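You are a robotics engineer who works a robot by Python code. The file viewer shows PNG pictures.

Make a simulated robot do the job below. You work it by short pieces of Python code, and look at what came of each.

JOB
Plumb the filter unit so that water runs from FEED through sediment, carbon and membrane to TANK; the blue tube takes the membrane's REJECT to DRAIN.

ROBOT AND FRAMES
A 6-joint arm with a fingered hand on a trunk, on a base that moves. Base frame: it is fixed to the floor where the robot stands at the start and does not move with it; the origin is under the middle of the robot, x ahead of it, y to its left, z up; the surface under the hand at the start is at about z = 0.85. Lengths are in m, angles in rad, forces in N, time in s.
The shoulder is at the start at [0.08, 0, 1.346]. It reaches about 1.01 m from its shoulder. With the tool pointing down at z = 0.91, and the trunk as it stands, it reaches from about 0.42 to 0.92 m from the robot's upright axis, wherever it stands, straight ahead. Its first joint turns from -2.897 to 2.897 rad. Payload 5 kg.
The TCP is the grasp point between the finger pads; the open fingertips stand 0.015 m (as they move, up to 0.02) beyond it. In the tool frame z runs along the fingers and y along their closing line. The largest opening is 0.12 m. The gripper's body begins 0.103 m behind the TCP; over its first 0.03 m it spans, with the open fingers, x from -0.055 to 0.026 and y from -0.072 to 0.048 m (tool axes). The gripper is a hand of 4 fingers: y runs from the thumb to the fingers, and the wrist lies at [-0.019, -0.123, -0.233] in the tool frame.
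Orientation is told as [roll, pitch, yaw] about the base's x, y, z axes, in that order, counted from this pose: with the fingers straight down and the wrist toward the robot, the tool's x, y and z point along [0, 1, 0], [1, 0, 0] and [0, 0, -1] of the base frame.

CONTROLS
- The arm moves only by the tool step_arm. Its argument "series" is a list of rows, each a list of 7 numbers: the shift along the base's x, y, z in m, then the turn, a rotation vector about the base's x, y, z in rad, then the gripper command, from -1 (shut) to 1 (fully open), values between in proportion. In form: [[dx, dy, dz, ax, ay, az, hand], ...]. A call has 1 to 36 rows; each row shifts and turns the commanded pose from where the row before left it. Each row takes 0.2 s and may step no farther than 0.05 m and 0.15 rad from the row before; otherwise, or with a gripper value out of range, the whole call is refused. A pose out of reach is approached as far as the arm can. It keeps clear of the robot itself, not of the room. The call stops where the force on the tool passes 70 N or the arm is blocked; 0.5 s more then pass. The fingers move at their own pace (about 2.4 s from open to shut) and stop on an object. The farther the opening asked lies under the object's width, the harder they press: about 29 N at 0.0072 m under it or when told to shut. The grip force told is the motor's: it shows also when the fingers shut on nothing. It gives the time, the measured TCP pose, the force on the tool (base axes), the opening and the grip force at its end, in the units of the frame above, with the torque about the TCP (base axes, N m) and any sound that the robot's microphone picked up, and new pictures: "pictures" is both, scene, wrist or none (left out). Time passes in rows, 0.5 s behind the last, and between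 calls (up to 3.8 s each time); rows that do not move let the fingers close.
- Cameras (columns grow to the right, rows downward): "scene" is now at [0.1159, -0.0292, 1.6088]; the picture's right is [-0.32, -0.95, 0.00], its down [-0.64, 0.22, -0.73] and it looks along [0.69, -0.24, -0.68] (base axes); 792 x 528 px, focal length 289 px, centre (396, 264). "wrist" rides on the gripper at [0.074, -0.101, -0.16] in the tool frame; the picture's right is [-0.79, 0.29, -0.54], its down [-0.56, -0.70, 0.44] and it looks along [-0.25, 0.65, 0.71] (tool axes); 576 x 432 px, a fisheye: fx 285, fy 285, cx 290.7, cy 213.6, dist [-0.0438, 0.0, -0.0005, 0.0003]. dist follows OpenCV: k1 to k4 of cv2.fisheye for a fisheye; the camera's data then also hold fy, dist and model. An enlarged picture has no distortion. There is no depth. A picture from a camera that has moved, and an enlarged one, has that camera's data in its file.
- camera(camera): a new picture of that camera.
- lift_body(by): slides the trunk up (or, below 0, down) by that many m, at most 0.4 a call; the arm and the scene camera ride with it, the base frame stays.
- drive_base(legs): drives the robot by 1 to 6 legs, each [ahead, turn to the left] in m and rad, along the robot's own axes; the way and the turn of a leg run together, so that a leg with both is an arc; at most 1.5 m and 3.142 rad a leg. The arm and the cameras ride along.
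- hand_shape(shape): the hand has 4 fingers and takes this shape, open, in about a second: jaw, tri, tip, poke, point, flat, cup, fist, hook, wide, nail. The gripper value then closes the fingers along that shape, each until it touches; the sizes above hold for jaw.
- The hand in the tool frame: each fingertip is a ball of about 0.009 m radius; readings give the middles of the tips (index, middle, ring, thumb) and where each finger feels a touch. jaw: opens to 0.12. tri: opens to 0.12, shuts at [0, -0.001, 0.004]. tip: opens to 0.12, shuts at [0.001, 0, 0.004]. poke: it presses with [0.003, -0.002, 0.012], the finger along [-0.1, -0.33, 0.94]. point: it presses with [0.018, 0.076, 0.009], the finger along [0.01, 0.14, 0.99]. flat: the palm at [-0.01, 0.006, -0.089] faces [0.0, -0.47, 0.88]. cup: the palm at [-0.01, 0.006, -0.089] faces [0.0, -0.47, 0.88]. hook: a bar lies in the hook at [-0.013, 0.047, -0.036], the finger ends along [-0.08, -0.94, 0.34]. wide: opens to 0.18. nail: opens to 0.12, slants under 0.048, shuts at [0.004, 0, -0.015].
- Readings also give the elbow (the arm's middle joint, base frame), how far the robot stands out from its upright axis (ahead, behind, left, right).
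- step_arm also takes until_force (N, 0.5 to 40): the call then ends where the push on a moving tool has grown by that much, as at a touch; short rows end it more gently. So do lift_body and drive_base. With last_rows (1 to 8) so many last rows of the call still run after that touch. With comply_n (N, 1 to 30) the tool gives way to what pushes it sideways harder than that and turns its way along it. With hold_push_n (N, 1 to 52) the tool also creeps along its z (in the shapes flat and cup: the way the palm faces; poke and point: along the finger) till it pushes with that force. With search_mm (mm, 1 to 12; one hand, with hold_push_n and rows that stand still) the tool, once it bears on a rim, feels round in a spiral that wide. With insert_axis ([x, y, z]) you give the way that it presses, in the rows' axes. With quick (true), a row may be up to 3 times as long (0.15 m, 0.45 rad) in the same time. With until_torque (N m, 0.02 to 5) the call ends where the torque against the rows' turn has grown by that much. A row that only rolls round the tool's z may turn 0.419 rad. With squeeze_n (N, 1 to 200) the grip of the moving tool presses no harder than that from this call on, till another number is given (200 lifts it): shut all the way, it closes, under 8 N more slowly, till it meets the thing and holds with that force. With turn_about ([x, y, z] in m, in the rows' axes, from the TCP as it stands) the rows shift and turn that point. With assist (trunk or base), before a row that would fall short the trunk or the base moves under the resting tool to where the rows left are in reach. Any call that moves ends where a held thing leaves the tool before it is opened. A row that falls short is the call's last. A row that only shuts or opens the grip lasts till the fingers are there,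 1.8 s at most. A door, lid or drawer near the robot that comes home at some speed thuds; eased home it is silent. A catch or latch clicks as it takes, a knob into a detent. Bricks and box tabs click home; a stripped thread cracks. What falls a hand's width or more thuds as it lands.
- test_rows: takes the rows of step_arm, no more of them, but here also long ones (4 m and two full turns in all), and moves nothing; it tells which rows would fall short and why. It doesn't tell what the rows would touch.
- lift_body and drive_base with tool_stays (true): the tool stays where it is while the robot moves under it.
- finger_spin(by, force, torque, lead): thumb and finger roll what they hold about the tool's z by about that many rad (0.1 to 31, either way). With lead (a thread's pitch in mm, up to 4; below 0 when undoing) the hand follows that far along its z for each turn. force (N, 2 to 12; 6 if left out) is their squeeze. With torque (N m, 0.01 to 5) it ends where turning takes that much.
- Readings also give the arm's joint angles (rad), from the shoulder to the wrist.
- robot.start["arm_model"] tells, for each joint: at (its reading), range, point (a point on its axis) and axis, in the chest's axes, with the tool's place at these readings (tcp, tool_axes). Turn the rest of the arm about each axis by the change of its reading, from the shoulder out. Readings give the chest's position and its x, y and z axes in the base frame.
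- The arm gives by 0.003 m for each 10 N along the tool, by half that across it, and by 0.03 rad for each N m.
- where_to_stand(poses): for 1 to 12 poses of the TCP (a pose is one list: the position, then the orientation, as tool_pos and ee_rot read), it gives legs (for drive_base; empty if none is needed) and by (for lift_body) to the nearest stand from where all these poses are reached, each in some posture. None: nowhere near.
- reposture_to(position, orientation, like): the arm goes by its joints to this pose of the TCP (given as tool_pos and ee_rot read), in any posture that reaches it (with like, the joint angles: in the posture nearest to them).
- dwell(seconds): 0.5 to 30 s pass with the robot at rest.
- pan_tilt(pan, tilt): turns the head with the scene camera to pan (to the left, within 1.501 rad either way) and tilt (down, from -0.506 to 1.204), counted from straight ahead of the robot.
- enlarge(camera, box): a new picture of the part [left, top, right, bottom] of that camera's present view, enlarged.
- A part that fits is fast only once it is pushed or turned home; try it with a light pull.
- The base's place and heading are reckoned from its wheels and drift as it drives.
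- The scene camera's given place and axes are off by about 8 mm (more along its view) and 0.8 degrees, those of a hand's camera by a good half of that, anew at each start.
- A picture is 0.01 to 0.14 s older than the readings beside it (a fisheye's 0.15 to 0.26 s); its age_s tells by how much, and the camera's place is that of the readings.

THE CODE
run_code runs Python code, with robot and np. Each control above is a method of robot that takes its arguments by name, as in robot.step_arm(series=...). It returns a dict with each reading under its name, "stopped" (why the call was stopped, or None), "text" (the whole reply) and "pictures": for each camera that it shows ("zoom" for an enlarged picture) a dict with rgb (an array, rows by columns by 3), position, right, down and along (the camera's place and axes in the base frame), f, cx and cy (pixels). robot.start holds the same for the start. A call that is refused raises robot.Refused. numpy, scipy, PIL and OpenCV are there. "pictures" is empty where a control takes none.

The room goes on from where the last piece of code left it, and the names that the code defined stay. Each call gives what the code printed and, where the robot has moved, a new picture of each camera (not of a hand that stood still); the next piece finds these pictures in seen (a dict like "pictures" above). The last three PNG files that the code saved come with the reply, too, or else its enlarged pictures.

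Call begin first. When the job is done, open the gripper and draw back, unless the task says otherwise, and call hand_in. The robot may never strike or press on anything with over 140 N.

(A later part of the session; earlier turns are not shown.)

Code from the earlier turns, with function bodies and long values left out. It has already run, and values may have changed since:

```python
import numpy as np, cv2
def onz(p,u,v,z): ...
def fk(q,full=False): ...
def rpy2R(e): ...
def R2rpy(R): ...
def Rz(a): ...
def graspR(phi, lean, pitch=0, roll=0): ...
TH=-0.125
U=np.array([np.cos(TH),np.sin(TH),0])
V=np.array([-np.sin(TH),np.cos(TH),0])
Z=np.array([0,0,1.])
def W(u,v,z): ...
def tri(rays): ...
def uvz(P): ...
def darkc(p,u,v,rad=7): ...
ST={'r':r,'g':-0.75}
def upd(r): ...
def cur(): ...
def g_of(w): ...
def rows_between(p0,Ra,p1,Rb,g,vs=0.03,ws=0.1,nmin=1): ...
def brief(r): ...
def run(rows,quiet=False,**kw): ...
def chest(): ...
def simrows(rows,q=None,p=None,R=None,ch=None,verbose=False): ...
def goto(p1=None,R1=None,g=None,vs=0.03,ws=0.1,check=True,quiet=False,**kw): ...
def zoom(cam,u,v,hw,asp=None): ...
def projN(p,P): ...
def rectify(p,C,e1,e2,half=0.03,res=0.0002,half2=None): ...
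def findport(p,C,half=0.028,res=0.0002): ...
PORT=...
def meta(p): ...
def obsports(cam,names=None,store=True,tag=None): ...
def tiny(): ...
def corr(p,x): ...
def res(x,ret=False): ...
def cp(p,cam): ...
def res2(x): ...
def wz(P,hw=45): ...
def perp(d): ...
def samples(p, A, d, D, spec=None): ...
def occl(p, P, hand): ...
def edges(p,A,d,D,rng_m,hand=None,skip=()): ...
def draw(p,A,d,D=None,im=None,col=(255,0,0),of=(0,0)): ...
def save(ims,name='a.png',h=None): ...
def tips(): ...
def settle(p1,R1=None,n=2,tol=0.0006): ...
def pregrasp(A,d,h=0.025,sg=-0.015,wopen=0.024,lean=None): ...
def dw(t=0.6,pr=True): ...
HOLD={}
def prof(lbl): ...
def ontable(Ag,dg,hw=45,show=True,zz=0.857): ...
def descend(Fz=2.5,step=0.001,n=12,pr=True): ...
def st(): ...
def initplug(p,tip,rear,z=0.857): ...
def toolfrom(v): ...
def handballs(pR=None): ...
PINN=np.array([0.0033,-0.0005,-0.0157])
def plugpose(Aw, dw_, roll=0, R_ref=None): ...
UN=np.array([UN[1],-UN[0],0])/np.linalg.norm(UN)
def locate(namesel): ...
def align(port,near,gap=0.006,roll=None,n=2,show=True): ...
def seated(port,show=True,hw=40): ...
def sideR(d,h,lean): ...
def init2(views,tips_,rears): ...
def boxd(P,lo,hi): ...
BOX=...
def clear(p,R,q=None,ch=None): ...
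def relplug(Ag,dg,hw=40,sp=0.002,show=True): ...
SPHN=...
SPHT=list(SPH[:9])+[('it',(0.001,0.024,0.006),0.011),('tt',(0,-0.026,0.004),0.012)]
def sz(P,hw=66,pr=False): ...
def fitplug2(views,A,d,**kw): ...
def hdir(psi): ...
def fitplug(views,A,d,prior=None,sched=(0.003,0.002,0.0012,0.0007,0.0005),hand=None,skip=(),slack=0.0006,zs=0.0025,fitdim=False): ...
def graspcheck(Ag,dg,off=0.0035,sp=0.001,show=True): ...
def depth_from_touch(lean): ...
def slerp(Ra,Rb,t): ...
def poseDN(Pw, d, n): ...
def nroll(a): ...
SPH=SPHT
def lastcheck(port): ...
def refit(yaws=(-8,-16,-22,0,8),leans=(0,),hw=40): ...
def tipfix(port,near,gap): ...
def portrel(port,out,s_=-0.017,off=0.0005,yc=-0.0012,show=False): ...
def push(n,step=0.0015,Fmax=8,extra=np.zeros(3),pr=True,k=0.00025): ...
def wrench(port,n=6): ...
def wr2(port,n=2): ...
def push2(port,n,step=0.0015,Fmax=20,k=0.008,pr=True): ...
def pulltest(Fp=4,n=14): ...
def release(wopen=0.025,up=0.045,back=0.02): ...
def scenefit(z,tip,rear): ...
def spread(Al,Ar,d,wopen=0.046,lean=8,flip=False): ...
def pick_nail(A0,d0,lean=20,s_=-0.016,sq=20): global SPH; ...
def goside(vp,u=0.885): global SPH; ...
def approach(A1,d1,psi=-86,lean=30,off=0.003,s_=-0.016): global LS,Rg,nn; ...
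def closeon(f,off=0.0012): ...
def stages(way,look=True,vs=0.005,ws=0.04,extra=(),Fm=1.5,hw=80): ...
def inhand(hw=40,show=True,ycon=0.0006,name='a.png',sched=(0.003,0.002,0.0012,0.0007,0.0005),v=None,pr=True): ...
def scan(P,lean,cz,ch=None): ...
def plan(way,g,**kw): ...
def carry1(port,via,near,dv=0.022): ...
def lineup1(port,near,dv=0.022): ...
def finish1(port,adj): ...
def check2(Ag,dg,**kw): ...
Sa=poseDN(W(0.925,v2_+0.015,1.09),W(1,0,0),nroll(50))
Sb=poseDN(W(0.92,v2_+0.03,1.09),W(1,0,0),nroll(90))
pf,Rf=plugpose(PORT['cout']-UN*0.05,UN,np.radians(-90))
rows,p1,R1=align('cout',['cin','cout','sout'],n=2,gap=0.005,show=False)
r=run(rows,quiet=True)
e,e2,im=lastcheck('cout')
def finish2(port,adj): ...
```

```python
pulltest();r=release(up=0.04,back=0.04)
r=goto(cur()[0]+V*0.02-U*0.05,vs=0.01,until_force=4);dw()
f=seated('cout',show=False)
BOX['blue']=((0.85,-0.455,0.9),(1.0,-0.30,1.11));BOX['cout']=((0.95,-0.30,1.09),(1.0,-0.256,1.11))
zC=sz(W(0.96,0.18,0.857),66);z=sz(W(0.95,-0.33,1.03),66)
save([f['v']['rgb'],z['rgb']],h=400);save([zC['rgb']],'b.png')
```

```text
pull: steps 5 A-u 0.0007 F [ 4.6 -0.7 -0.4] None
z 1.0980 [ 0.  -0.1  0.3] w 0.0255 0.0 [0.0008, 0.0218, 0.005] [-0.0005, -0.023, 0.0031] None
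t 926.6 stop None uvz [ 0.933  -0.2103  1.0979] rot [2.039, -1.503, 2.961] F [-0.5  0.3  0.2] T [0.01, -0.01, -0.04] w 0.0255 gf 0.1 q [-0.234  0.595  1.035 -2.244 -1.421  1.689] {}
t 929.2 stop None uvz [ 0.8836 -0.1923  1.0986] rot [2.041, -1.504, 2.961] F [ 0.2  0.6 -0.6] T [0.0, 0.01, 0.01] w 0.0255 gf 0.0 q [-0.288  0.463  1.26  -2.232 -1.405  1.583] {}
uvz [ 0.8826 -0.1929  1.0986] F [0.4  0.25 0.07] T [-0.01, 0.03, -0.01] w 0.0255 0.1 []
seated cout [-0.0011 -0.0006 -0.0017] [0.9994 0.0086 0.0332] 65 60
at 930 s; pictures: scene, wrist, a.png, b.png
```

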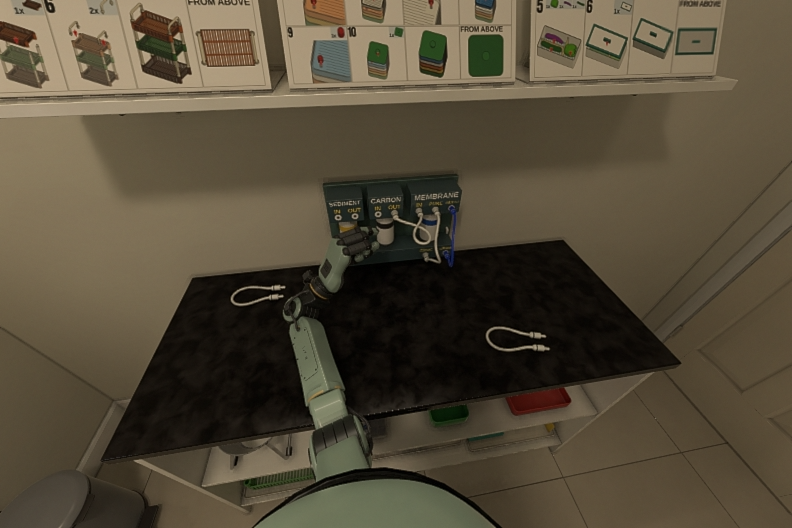

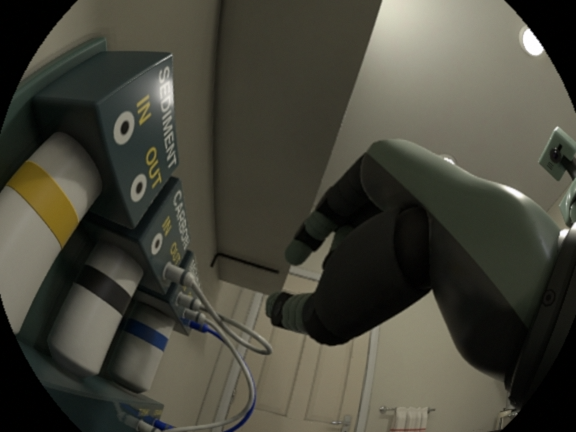

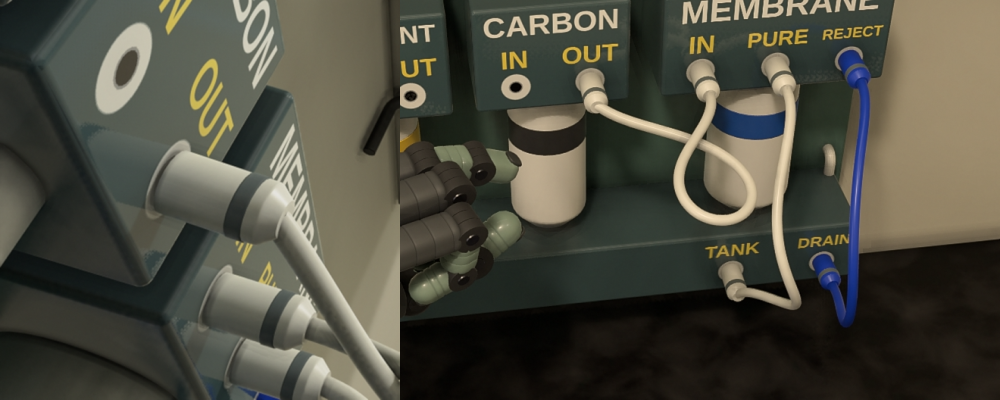

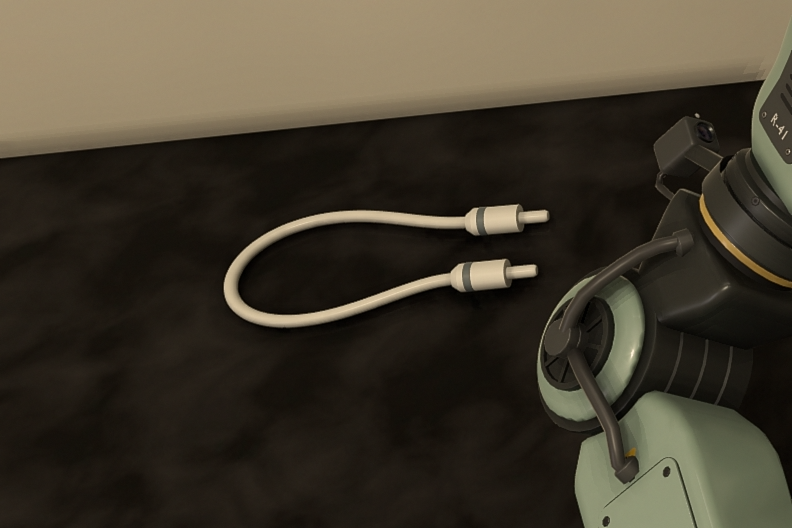

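```python
import inspect, types
names=[n for n,v in globals().items() if isinstance(v,types.FunctionType)]
print(names)
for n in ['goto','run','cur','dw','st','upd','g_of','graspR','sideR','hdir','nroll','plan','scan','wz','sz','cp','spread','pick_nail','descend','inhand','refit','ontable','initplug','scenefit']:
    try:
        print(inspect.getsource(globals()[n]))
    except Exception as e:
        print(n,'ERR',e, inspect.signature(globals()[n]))
r=robot.camera(camera='scene')
from PIL import Image
Image.fromarray(r['pictures']['scene']['rgb']).save('s.png')
```

```text
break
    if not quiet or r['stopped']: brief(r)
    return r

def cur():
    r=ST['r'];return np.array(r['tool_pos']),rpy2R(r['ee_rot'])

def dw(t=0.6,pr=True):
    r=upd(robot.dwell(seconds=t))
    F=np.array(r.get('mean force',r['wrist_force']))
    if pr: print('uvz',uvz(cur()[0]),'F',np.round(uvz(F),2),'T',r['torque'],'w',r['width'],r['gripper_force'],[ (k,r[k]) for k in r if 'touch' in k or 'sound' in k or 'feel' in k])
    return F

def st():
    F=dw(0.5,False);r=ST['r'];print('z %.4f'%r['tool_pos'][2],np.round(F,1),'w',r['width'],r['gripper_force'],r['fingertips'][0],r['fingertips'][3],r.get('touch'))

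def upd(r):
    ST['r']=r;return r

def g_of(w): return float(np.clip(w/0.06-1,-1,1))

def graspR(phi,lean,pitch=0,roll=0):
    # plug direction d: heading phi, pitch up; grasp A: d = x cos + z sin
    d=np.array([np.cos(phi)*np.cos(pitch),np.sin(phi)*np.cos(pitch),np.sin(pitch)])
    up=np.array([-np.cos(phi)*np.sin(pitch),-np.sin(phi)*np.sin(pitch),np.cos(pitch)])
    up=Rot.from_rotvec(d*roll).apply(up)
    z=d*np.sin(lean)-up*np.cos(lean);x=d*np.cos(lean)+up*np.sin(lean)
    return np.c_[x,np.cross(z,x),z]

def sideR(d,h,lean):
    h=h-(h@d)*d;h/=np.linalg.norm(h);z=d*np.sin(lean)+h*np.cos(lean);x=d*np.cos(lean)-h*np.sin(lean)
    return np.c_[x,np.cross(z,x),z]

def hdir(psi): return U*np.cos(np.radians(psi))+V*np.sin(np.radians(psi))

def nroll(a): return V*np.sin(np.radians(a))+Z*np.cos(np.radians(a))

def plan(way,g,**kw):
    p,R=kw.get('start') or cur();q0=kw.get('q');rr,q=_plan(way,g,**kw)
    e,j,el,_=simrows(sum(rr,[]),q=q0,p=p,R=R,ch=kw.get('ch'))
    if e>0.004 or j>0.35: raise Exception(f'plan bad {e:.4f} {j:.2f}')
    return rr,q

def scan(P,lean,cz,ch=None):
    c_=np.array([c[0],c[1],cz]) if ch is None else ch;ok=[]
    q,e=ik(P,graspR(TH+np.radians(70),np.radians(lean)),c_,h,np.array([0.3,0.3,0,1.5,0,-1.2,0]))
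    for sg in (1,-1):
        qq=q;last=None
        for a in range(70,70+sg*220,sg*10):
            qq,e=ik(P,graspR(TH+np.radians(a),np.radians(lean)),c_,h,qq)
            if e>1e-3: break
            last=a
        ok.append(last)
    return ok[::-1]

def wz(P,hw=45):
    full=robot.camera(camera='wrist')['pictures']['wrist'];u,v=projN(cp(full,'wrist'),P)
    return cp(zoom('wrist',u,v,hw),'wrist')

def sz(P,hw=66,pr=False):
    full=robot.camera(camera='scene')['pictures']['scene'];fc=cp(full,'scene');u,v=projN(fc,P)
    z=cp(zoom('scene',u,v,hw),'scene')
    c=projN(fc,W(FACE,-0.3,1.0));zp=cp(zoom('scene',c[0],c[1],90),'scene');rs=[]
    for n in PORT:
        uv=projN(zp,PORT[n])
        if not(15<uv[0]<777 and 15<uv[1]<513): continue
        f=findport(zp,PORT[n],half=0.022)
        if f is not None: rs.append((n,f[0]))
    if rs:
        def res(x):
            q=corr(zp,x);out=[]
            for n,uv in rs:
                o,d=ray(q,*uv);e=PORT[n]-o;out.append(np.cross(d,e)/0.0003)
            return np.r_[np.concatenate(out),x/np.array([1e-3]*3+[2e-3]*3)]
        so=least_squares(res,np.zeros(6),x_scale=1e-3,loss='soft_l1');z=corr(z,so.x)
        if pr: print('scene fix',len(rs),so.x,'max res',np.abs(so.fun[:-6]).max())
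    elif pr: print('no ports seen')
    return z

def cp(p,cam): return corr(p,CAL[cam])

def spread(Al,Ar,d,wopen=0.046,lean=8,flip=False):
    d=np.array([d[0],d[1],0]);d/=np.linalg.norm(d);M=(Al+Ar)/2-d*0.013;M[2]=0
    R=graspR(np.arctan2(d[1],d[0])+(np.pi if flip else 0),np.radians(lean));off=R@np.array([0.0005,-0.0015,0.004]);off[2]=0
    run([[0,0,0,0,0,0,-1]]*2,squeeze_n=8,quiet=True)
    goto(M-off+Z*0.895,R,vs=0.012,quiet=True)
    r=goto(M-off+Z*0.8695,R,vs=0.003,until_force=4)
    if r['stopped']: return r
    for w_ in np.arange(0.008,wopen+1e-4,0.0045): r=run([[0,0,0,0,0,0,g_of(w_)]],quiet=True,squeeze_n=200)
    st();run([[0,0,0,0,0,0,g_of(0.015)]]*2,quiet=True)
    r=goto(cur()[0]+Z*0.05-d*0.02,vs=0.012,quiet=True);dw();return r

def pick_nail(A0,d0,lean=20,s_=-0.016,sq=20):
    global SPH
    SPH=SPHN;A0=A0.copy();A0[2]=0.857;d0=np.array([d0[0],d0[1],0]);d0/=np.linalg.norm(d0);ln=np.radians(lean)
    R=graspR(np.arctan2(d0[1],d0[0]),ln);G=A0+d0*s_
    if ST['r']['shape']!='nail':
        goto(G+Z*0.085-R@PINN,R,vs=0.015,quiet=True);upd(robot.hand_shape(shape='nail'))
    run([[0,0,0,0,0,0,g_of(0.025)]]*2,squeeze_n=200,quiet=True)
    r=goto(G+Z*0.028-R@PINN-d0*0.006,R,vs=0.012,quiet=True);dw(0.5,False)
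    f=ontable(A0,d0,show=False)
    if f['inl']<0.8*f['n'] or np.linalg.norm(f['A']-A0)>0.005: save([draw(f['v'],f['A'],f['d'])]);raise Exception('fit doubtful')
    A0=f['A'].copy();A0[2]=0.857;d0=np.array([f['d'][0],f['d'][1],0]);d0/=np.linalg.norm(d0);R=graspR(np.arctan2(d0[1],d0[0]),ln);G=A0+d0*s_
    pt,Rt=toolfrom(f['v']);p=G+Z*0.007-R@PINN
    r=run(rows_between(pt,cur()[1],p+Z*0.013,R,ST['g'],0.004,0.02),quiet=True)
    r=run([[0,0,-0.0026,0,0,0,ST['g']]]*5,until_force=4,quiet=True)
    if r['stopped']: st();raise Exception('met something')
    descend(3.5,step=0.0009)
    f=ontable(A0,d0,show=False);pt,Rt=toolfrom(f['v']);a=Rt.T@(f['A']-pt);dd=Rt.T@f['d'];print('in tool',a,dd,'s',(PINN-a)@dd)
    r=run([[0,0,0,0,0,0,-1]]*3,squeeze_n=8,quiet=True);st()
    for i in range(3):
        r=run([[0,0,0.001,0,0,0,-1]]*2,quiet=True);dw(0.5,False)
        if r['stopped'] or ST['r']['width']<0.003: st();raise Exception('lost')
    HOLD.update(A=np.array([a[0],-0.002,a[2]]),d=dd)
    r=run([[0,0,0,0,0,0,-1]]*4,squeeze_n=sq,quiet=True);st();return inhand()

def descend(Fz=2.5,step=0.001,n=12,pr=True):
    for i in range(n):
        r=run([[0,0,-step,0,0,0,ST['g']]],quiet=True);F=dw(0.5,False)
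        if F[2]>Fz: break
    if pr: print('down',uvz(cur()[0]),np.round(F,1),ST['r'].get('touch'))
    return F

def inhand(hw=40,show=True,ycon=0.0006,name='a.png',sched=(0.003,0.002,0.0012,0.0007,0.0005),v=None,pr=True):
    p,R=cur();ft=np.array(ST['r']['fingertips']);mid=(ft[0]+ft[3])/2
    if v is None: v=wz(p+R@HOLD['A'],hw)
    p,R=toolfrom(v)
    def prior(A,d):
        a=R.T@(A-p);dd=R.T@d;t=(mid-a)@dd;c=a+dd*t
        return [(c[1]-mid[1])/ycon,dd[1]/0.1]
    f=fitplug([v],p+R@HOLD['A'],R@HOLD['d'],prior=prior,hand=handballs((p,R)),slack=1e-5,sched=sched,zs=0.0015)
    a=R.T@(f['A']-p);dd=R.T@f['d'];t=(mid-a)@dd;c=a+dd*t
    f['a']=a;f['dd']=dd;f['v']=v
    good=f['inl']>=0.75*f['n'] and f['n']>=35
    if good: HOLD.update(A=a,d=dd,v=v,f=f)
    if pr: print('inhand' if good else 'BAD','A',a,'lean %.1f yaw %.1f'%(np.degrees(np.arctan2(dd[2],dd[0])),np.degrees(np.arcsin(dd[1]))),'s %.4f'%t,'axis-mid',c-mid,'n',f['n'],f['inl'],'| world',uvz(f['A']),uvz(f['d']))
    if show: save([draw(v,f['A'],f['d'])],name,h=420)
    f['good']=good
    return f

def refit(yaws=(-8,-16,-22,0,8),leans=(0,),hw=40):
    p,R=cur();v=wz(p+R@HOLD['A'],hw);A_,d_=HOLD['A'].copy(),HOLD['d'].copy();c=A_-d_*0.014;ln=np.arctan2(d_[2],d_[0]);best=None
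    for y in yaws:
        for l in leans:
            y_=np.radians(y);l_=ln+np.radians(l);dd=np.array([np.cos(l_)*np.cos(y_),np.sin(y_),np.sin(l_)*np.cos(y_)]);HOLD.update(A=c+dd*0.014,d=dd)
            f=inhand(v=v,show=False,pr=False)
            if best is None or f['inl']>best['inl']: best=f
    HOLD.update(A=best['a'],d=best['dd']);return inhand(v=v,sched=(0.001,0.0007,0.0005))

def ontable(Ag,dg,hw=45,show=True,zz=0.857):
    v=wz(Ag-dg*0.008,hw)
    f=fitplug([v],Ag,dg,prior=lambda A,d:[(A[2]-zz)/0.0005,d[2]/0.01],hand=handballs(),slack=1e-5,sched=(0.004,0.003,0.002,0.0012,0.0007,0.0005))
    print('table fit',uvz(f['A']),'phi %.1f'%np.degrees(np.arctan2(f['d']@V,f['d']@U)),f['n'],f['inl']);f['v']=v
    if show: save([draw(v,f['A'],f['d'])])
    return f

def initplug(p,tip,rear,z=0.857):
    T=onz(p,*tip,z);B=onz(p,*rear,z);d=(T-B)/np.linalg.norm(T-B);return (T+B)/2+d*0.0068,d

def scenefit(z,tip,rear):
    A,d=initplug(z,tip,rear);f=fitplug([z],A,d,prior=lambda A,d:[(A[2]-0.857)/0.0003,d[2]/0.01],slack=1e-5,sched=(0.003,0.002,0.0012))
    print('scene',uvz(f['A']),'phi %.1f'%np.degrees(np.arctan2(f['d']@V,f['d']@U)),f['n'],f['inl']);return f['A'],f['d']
at 930 s; pictures: s.png
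```

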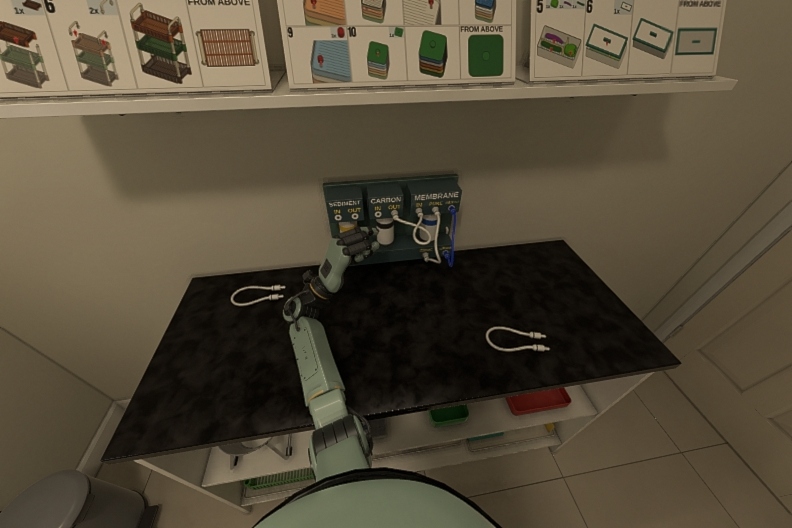

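```python
wCa=scenefit(zC,(549,216),(465,222));wCb=scenefit(zC,(537,270),(451,279))
c,h=chest();print(c,h)
for P in (W(0.96,0.14,0.87),W(0.75,-0.15,0.87),W(0.75,-0.05,0.87),W(0.8,0.0,0.87)):
    print(uvz(P),[ (l,cz,scan(P,l,cz)) for l in (0,20) for cz in (1.30,1.355)])
M=(wCa[0]+wCb[0])/2
R1=graspR(TH+np.radians(90),0)
p0,R0=cur()
way=[(W(0.82,-0.17,1.11),slerp(R0,R1,0.1)),(W(0.80,-0.02,1.08),slerp(R0,R1,0.6)),(W(0.90,0.14,0.98),R1)]
rr,q=plan(way,ST['g'],vs=0.02,ws=0.07)
```

```text
scene [0.9851 0.1194 0.857 ] phi -92.7 90 85
scene [0.9449 0.1207 0.857 ] phi -91.7 90 85
[ 0.1444 -0.1556  1.3004] -0.13793723935145522
[0.96 0.14 0.87] [(0, 1.3, [40, 160]), (0, 1.355, [50, 150]), (20, 1.3, [10, 130]), (20, 1.355, [20, 130])]
[ 0.75 -0.15  0.87] [(0, 1.3, [20, 160]), (0, 1.355, [10, 170]), (20, 1.3, [0, 140]), (20, 1.355, [-10, 150])]
[ 0.75 -0.05  0.87] [(0, 1.3, [30, 170]), (0, 1.355, [20, 180]), (20, 1.3, [10, 150]), (20, 1.355, [0, 170])]
[ 0.8  -0.    0.87] [(0, 1.3, [30, 190]), (0, 1.355, [10, 210]), (20, 1.3, [0, 170]), (20, 1.355, [-10, 200])]
32 rows err 0.3345 jump 0.63 (np.float64(-0.068), 'wrist', 'rail') [-0.39  0.26  1.71 -2.03 -1.25  1.25]
14 rows err 0.0000 jump 0.08 (np.float64(0.0636), 'fore', 'table') [-0.59  0.39  2.15 -1.03 -1.55  0.31]
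12 rows err 0.0000 jump 0.08 (np.float64(0.0928), 'fore', 'table') [-0.46  0.75  1.51 -0.27 -1.65  0.35]
Traceback (most recent call last):
  File "code126", line 9, in <module>
    rr,q=plan(way,ST['g'],vs=0.02,ws=0.07)
         ~~~~^^^^^^^^^^^^^^^^^^^^^^^^^^^^^
  File "code105", line 6, in plan
    if e>0.004 or j>0.35: raise Exception(f'plan bad {e:.4f} {j:.2f}')
                          ^^^^^^^^^^^^^^^^^^^^^^^^^^^^^^^^^^^^^^^^^^^^
Exception: plan bad 0.3345 0.63
at 930 s; pictures: none, as the robot has not moved
```

```python
for P in (W(0.72,-0.25,0.87),W(0.72,-0.35,0.87),W(0.80,-0.2,0.87),W(0.65,-0.3,0.87)):
    print(uvz(P),[ (l,cz,scan(P,l,cz)) for l in (0,20) for cz in (1.355,1.42)])
print(uvz(R0[:,0]),uvz(R0[:,1]),uvz(R0[:,2]))
Ra=graspR(TH+np.radians(15),np.radians(25),0,np.radians(-50))
Rb=graspR(TH+np.radians(50),np.radians(20),0,np.radians(-10))
way=[(W(0.86,-0.15,1.11),R0),(W(0.85,-0.10,1.10),Ra),(W(0.85,0.02,1.06),Rb),(W(0.92,0.14,0.98),R1)]
try: rr,q=plan(way,ST['g'],vs=0.02,ws=0.07)
except Exception as e: print(e)
```

```text
[ 0.72 -0.25  0.87] [(0, 1.355, [0, 160]), (0, 1.42, [-10, 180]), (20, 1.355, [-20, 140]), (20, 1.42, [-40, 160])]
[ 0.72 -0.35  0.87] [(0, 1.355, [-10, 150]), (0, 1.42, [-30, 170]), (20, 1.355, [-40, 140]), (20, 1.42, [-50, 180])]
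[ 0.8  -0.2   0.87] [(0, 1.355, [0, 180]), (0, 1.42, [-20, 240]), (20, 1.355, [-30, 190]), (20, 1.42, [-50, 170])]
[ 0.65 -0.3   0.87] [(0, 1.355, [0, 140]), (0, 1.42, [-20, 160]), (20, 1.355, [-30, 120]), (20, 1.42, [-40, 140])]
[0.915  0.3993 0.0584] [-0.0656  0.0044  0.9978] [ 0.3982 -0.9168  0.0302]
29 rows err 0.3349 jump 0.63 (np.float64(-0.068), 'wrist', 'rail') [-0.37  0.44  1.33 -2.23 -1.44  1.49]
11 rows err 0.0000 jump 0.07 (np.float64(0.0534), 'fore', 'table') [-0.51  0.44  1.83 -1.5  -1.49  1.15]
13 rows err 0.0000 jump 0.08 (np.float64(0.0868), 'fore', 'table') [-0.42  0.57  2.03 -0.57 -1.82  0.83]
11 rows err 0.0000 jump 0.08 (np.float64(0.0877), 'fore', 'table') [-0.45  0.79  1.42 -0.26 -1.61  0.35]
plan bad 0.3349 0.63
at 930 s; pictures: none, as the robot has not moved
```

```python
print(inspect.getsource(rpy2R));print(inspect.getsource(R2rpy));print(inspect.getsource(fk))
gl=set()
for n in names:
    def co(c_):
        gl.update(c_.co_names)
        for k in c_.co_consts:
            if isinstance(k,types.CodeType): co(k)
    co(globals()[n].__code__)
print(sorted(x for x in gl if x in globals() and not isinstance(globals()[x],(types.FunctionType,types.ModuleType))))
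```

```text
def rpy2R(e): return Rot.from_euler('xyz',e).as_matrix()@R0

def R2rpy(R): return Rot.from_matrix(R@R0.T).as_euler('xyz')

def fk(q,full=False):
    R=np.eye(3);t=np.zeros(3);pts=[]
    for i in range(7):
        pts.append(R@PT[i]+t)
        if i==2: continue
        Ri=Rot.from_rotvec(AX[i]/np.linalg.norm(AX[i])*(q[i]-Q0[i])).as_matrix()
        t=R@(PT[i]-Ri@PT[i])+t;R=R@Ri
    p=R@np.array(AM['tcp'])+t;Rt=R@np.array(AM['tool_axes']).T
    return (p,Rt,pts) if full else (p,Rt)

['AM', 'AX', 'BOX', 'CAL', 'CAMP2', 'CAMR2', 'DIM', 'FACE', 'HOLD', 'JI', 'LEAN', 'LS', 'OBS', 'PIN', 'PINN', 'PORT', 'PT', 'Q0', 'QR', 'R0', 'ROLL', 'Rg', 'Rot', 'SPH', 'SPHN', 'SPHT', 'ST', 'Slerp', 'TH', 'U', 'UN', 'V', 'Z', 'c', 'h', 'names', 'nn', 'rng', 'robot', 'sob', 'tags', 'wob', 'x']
at 930 s; pictures: none, as the robot has not moved
```

```python
R0=np.array([[0,1,0],[1,0,0],[0,0,-1.]]).T
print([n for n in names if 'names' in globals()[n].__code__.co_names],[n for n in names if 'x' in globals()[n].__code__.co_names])
pc_,Rc_=cur();print(uvz(pc_),uvz(Rc_[:,0]),uvz(Rc_[:,1]),uvz(Rc_[:,2]))
pf,Rf=fk(np.array(ST['r']['joint angles']));print(c+Rz(h)@pf-pc_,np.round(Rz(h)@Rf-Rc_,3))
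print(wCa,wCb)
way=[(W(0.86,-0.15,1.11),Rc_),(W(0.85,-0.10,1.10),Ra),(W(0.85,0.02,1.06),Rb),(W(0.92,0.14,0.98),R1)]
try: rr,q=plan(way,ST['g'],vs=0.02,ws=0.07)
except Exception as e: print(e)
```

```text
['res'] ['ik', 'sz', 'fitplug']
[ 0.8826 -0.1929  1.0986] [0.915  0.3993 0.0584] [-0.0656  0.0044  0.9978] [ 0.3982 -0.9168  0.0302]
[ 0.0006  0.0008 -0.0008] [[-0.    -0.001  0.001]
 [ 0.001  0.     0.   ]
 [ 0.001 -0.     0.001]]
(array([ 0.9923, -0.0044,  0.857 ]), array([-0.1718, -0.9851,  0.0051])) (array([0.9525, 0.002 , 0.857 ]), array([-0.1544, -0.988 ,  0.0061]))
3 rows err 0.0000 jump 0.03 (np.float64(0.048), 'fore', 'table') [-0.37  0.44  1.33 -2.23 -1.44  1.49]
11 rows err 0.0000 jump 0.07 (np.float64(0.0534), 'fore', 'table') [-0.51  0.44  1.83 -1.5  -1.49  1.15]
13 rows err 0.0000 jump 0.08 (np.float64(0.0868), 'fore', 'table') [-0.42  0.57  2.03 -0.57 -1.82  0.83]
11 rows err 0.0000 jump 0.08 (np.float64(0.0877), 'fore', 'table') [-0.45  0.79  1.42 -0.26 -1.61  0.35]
at 930 s; pictures: none, as the robot has not moved
```

```python
r=upd(robot.lift_body(by=0.055,tool_stays=True));c,h=chest();print(c,h,uvz(cur()[0]))
way=[(W(0.86,-0.15,1.11),cur()[1]),(W(0.85,-0.10,1.10),Ra),(W(0.85,0.02,1.06),Rb),(W(0.95,0.135,0.94),R1)]
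rr,q=plan(way,ST['g'],vs=0.015,ws=0.06)
for x_ in rr:
    r=run(x_,quiet=True)
    if r['stopped']: break
dw();tiny()
```

```text
[ 0.1444 -0.1561  1.3529] -0.13793723935145522 [ 0.8823 -0.193   1.0984]
4 rows err 0.0000 jump 0.03 (np.float64(0.0521), 'wrist', 'table') [-0.37  0.44  1.18 -2.25 -1.54  1.61]
13 rows err 0.0000 jump 0.06 (np.float64(0.0723), 'wrist', 'table') [-0.51  0.38  1.76 -1.51 -1.48  1.28]
15 rows err 0.0000 jump 0.07 (np.float64(0.1194), 'it', 'blocks') [-0.42  0.47  1.99 -0.56 -1.71  0.9 ]
13 rows err 0.0000 jump 0.09 (np.float64(0.069), 'imcp', 'wall') [-0.42  0.75  1.2  -0.25 -1.35  0.39]
uvz [0.9493 0.1349 0.9378] F [ 0.15 -0.36 -0.29] T [-0.01, 0.02, 0.0] w 0.0255 0.1 []
at 943 s; pictures: scene, wrist, t.png
```

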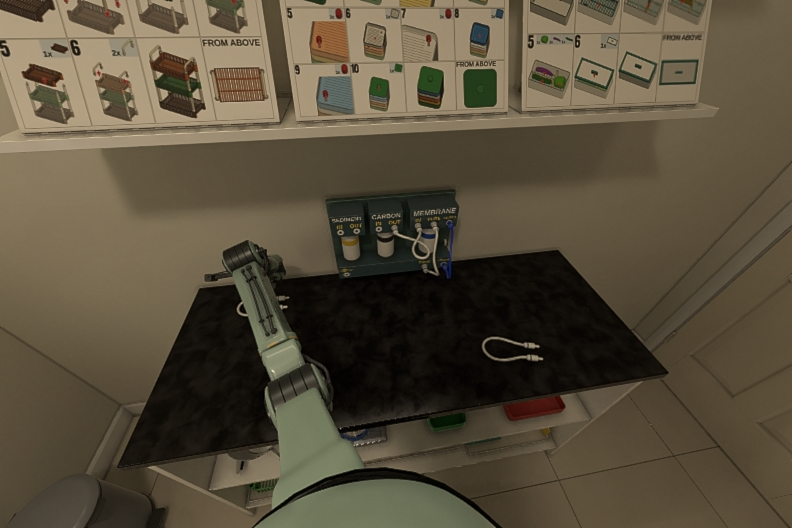

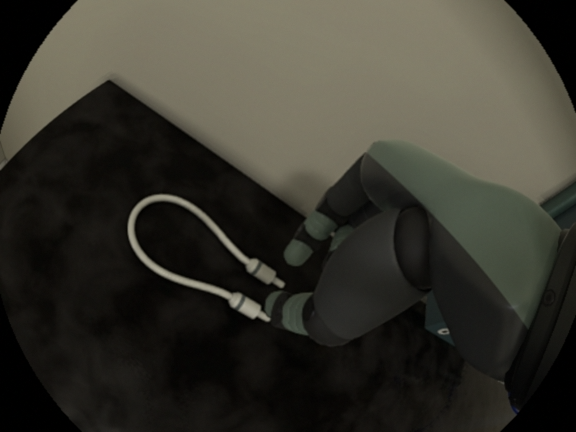

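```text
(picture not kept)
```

```python
wp=cp(seen['wrist'],'wrist')
fa=ontable(*initplug(wp,(284,286),(250,264)),show=False);fb=ontable(*initplug(wp,(269,319),(232,298)),show=False)
save([draw(fa['v'],fa['A'],fa['d']),draw(fb['v'],fb['A'],fb['d'])],h=400)
```

```text
table fit [0.9836 0.1177 0.857 ] phi -92.4 89 84
table fit [0.943 0.119 0.857] phi -91.4 87 81
at 943 s; pictures: a.png
```

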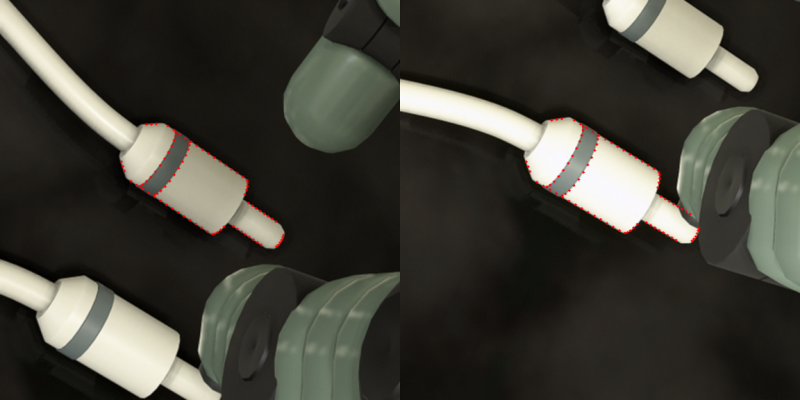

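```python
dm=(fa['d']+fb['d'])/2
r=spread(fa['A'],fb['A'],dm,wopen=0.046,lean=8,flip=True);tiny()
```

```text
t 948.1 stop None uvz [0.9655 0.1309 0.8705] rot [0.135, -0.004, -0.16] F [-0.3 -1.4 -0.2] T [0.06, 0.01, -0.01] w 0.0 gf 8.2 q [-0.368  0.712  1.052 -0.145 -1.121  0.457] {}
z 0.8706 [ 0.  -0.2  0.4] w 0.0438 0.1 [0.0018, 0.0293, 0.0057] [0.0001, -0.0312, 0.002] None
uvz [0.9661 0.1486 0.9205] F [ 0.08  0.12 -0.23] T [-0.02, 0.02, -0.01] w 0.016 0.0 []
at 959 s; pictures: scene, wrist, t.png
```

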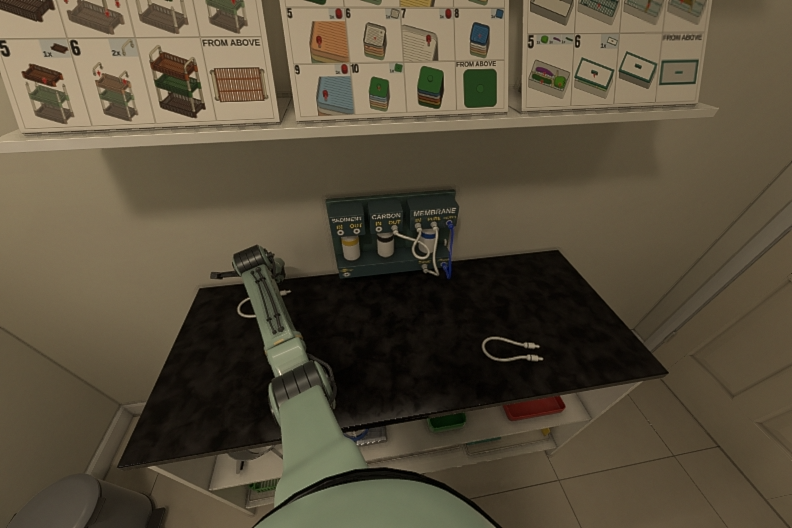

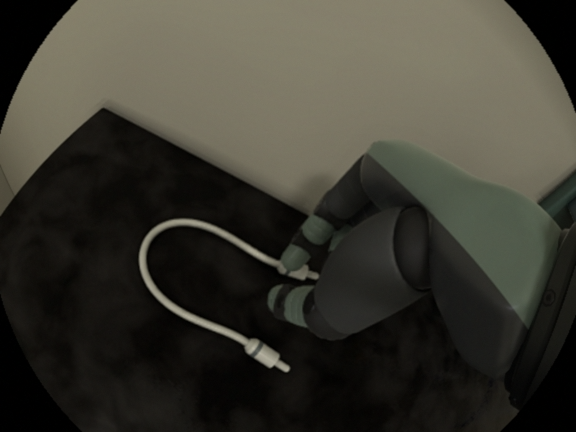

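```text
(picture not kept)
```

```python
def pick_nail2(A0,d0,lean=20,s_=-0.016,sq=20,flip=False):
    global SPH
    SPH=SPHN;A0=A0.copy();A0[2]=0.857;d0=np.array([d0[0],d0[1],0]);d0/=np.linalg.norm(d0);ln=np.radians(lean);fo=np.pi if flip else 0
    R=graspR(np.arctan2(d0[1],d0[0])+fo,ln);G=A0+d0*s_
    if ST['r']['shape']!='nail':
        goto(G+Z*0.085-R@PINN,R,vs=0.015,quiet=True);upd(robot.hand_shape(shape='nail'))
    run([[0,0,0,0,0,0,g_of(0.025)]]*2,squeeze_n=200,quiet=True)
    r=goto(G+Z*0.028-R@PINN-R[:,0]*np.array([1,1,0])*0.006,R,vs=0.012,quiet=True);dw(0.5,False)
    f=ontable(A0,d0,show=False)
    if f['inl']<0.8*f['n'] or np.linalg.norm(f['A']-A0)>0.005: save([draw(f['v'],f['A'],f['d'])]);raise Exception('fit doubtful')
    A0=f['A'].copy();A0[2]=0.857;d0=np.array([f['d'][0],f['d'][1],0]);d0/=np.linalg.norm(d0);R=graspR(np.arctan2(d0[1],d0[0])+fo,ln);G=A0+d0*s_
    pt,Rt=toolfrom(f['v']);p=G+Z*0.007-R@PINN
    r=run(rows_between(pt,cur()[1],p+Z*0.013,R,ST['g'],0.004,0.02),quiet=True)
    r=run([[0,0,-0.0026,0,0,0,ST['g']]]*5,until_force=4,quiet=True)
    if r['stopped']: st();raise Exception('met something')
    descend(3.5,step=0.0009)
    f=ontable(A0,d0,show=False);pt,Rt=toolfrom(f['v']);a=Rt.T@(f['A']-pt);dd=Rt.T@f['d'];print('in tool',a,dd,'s',(PINN-a)@dd)
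    r=run([[0,0,0,0,0,0,-1]]*3,squeeze_n=8,quiet=True);st()
    for i in range(3):
        r=run([[0,0,0.001,0,0,0,-1]]*2,quiet=True);dw(0.5,False)
        if r['stopped'] or ST['r']['width']<0.003: st();raise Exception('lost')
    HOLD.update(A=np.array([a[0],-0.002,a[2]]),d=dd)
    r=run([[0,0,0,0,0,0,-1]]*4,squeeze_n=sq,quiet=True);st();return inhand()
wp=cp(seen['wrist'],'wrist')
fb=ontable(*initplug(wp,(289,370),(248,344)))
print(uvz(onz(wp,320,277,0.857)))
f=pick_nail2(fb['A'],fb['d'],lean=8,s_=-0.013,sq=14,flip=True)
```

```text
table fit [0.9154 0.121  0.857 ] phi -104.1 89 84
[1.0137 0.099  0.857 ]
table fit [0.9156 0.121  0.857 ] phi -104.2 63 56
down [0.9186 0.1333 0.8445] [-0.1  0.   5.7] [[0.0028, 0.0223, -0.0067], None, None, [-0.0029, -0.0185, -0.0067]]
table fit [0.9153 0.1213 0.857 ] phi -104.0 73 67
in tool [-0.0094 -0.0008 -0.015 ] [-0.9904 -0.0006 -0.1381] s -0.012519350875129101
z 0.8439 [ 0.1 -0.4  4.5] w 0.0112 7.8 [0.0052, 0.0122, -0.0149] [0.0029, -0.017, -0.0178] [[0.004, 0.0083, -0.0119], None, None, [0.002, -0.0084, -0.0147]]
z 0.8455 [-0.1  0.4 -0.3] w 0.008 13.9 [0.0054, 0.0112, -0.0147] [0.0031, -0.0159, -0.0173] [[0.0043, 0.0047, -0.0148], None, None, [0.0028, -0.0087, -0.0161]]
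inhand A [-0.0097 -0.0019 -0.0145] lean -171.8 yaw 2.5 s -0.0136 axis-mid [-0.0005 -0.0001  0.0034] n 56 50 | world [0.9139 0.1222 0.8586] [-0.1967 -0.9805  0.0054]
at 981 s; pictures: scene, wrist, a.png
```

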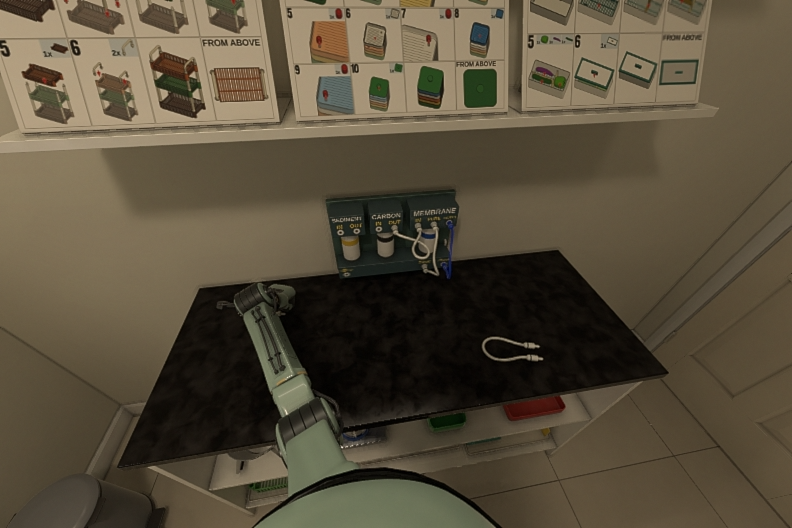

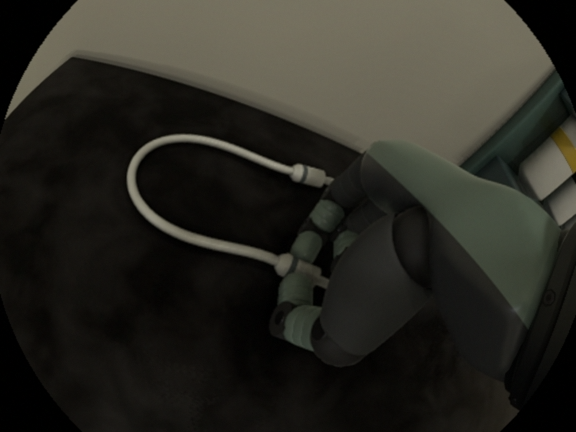

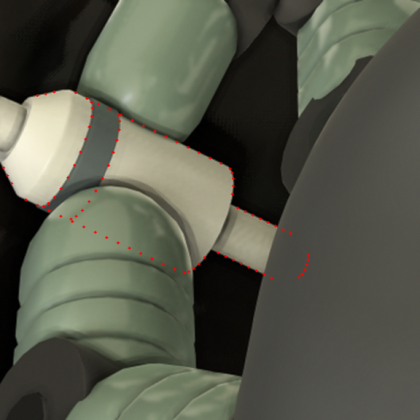

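```python
pc_,Rc_=cur()
rr,q=plan([(pc_+Z*0.03,Rc_),(pc_+Z*0.11-U*0.06-V*0.04,graspR(TH+np.radians(100),np.radians(8)))],-1,vs=0.006,ws=0.03)
for x_ in rr:
    r=run(x_,quiet=True)
    if r['stopped']: break
st();f=inhand(hw=80)
```

```text
6 rows err 0.0000 jump 0.01 (np.float64(0.005), 'it', 'table') [-0.45  0.61  1.26 -0.31 -1.28  0.72]
18 rows err 0.0000 jump 0.03 (np.float64(0.0345), 'it', 'table') [-0.32  0.51  1.69  0.03 -1.54  0.19]
z 0.9561 [ 0.1 -0.1  0. ] w 0.0079 14.5 [0.0054, 0.0112, -0.0147] [0.0031, -0.0159, -0.0173] [[0.005, 0.0055, -0.0138], None, None, [0.0025, -0.0089, -0.016]]
inhand A [-0.0096 -0.0019 -0.0147] lean -170.8 yaw 2.6 s -0.0135 axis-mid [-0.0006 -0.0002  0.0035] n 51 49 | world [0.8585 0.0798 0.969 ] [ 0.2171 -0.9758  0.0269]
at 989 s; pictures: scene, wrist, a.png
```

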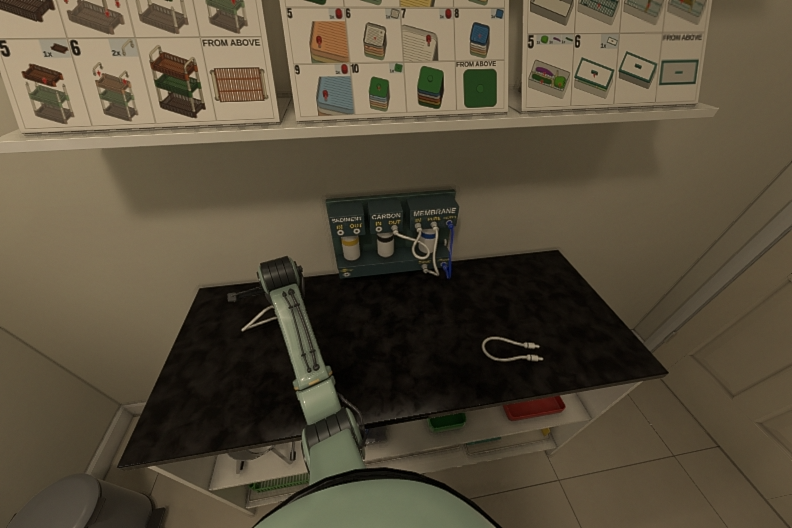

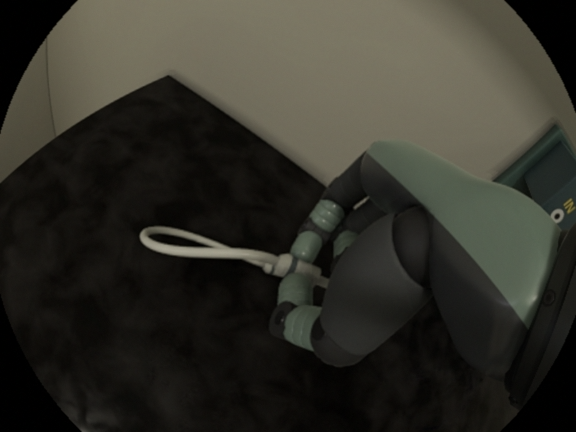

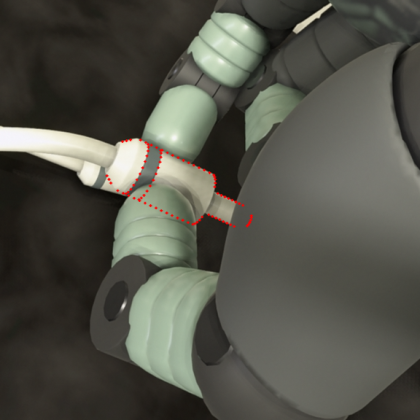

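```python
Rl=graspR(TH+np.radians(178),np.radians(7))
rr,q=plan([(W(0.80,0.0,0.935),graspR(TH+np.radians(140),np.radians(7))),(W(0.79,-0.06,0.925),Rl),(W(0.79,-0.12,0.85),Rl)],-1,vs=0.007,ws=0.035)
for x_ in rr[:2]:
    r=run(x_,quiet=True)
    if r['stopped']: break
st();z_=sz(W(0.76,-0.03,0.88),70);save([z_['rgb']],h=400)
```

```text
20 rows err 0.0000 jump 0.04 (np.float64(0.0894), 'it', 'table') [-0.04  0.45  1.72  0.55 -1.75 -0.59]
19 rows err 0.0098 jump 0.04 (np.float64(0.0567), 'wrist', 'blue') [ 0.06  0.62  1.38  0.73 -2.01 -1.25]
14 rows err 0.0080 jump 0.02 (np.float64(-0.01), 'wrist', 'blue') [ 0.17  0.59  1.21  0.67 -1.94 -1.46]
Traceback (most recent call last):
  File "code135", line 2, in <module>
    rr,q=plan([(W(0.80,0.0,0.935),graspR(TH+np.radians(140),np.radians(7))),(W(0.79,-0.06,0.925),Rl),(W(0.79,-0.12,0.85),Rl)],-1,vs=0.007,ws=0.035)
         ~~~~^^^^^^^^^^^^^^^^^^^^^^^^^^^^^^^^^^^^^^^^^^^^^^^^^^^^^^^^^^^^^^^^^^^^^^^^^^^^^^^^^^^^^^^^^^^^^^^^^^^^^^^^^^^^^^^^^^^^^^^^^^^^^^^^^^^^^^
  File "code105", line 6, in plan
    if e>0.004 or j>0.35: raise Exception(f'plan bad {e:.4f} {j:.2f}')
                          ^^^^^^^^^^^^^^^^^^^^^^^^^^^^^^^^^^^^^^^^^^^^
Exception: plan bad 0.0098 0.04
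at 989 s; pictures: none, as the robot has not moved
```

```python
r=upd(robot.lift_body(by=0.05,tool_stays=True));c,h=chest();print(c)
Rl=graspR(TH+np.radians(172),np.radians(5))
rr,q=plan([(W(0.80,0.03,0.935),graspR(TH+np.radians(140),np.radians(7))),(W(0.785,-0.03,0.925),Rl),(W(0.78,-0.10,0.85),Rl)],-1,vs=0.007,ws=0.035)
for x_ in rr[:2]:
    r=run(x_,quiet=True)
    if r['stopped']: break
st();z_=sz(W(0.76,0.0,0.88),70);save([z_['rgb']],h=400)
```

```text
[ 0.1444 -0.1556  1.4034]
20 rows err 0.0000 jump 0.04 (np.float64(0.0894), 'it', 'table') [-0.1   0.41  1.64  0.52 -1.61 -0.61]
16 rows err 0.0000 jump 0.04 (np.float64(0.0793), 'it', 'table') [ 0.02  0.51  1.43  0.69 -1.87 -1.2 ]
15 rows err 0.0000 jump 0.02 (np.float64(0.0043), 'it', 'table') [ 0.15  0.49  1.25  0.66 -1.79 -1.43]
z 0.9256 [-0.1  0.1 -0.1] w 0.0079 13.7 [0.0054, 0.0112, -0.0147] [0.0031, -0.0159, -0.0173] [[0.0051, 0.0048, -0.0142], None, None, [0.0031, -0.0097, -0.016]]
at 999 s; pictures: scene, wrist, a.png
```

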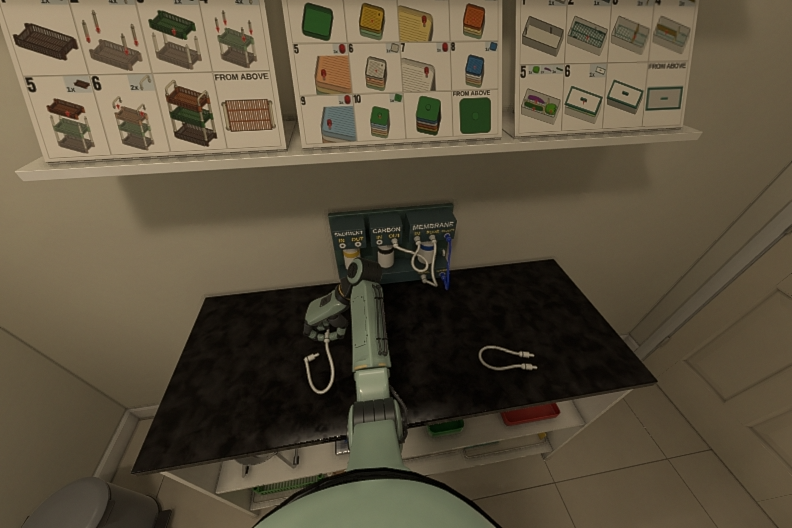

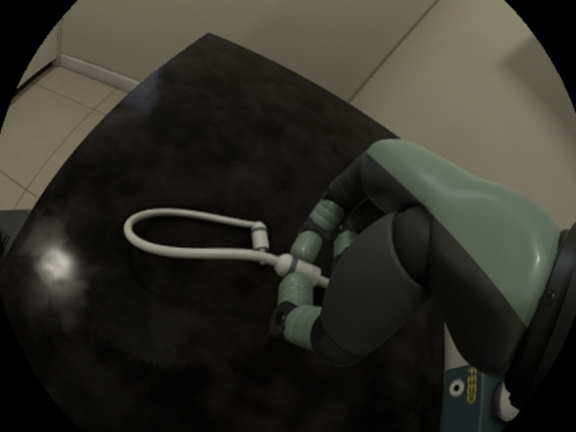

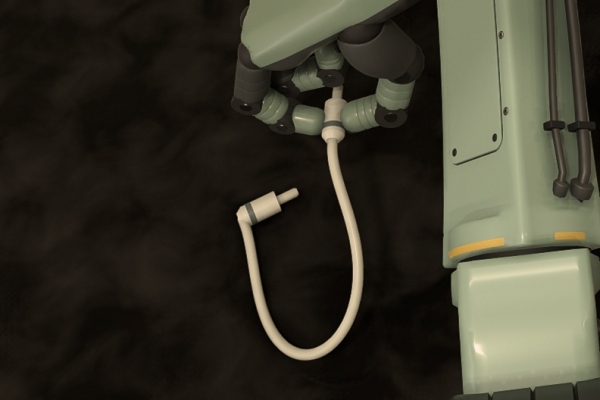

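```python
r=goto(W(0.785,-0.10,0.852),Rl,vs=0.006,ws=0.03,quiet=True);st()
descend(1.5,step=0.001,n=10)
r=run([[0,0,0,0,0,0,g_of(0.018)]]*2+[[0,0,0,0,0,0,g_of(0.026)]]*2,quiet=True);st()
pc_,Rc_=cur();A4=pc_+Rc_@HOLD['A'];d4=Rc_@HOLD['d']
r=goto(pc_+Z*0.07,vs=0.006,quiet=True);dw();f4=ontable(A4,d4)
```

```text
z 0.8529 [-0.2  0.  -0.2] w 0.0079 14.3 [0.0054, 0.0112, -0.0147] [0.0031, -0.0159, -0.0173] [[0.0047, 0.0049, -0.014], None, None, [0.0035, -0.0089, -0.0162]]
down [ 0.7858 -0.0996  0.8439] [ 0.6 -0.   1.5] [[0.0049, 0.0046, -0.013], None, None, [0.003, -0.0085, -0.015]]
z 0.8438 [0.3 0.2 0.3] w 0.0271 0.0 [0.0039, 0.022, -0.0141] [0.0038, -0.0239, -0.0165] None
uvz [ 0.7854 -0.1005  0.9135] F [-0.13 -0.36  0.13] T [0.01, 0.01, 0.01] w 0.027 0.1 []
table fit [ 0.7977 -0.1033  0.857 ] phi -9.9 54 49
at 1019 s; pictures: scene, wrist, a.png
```

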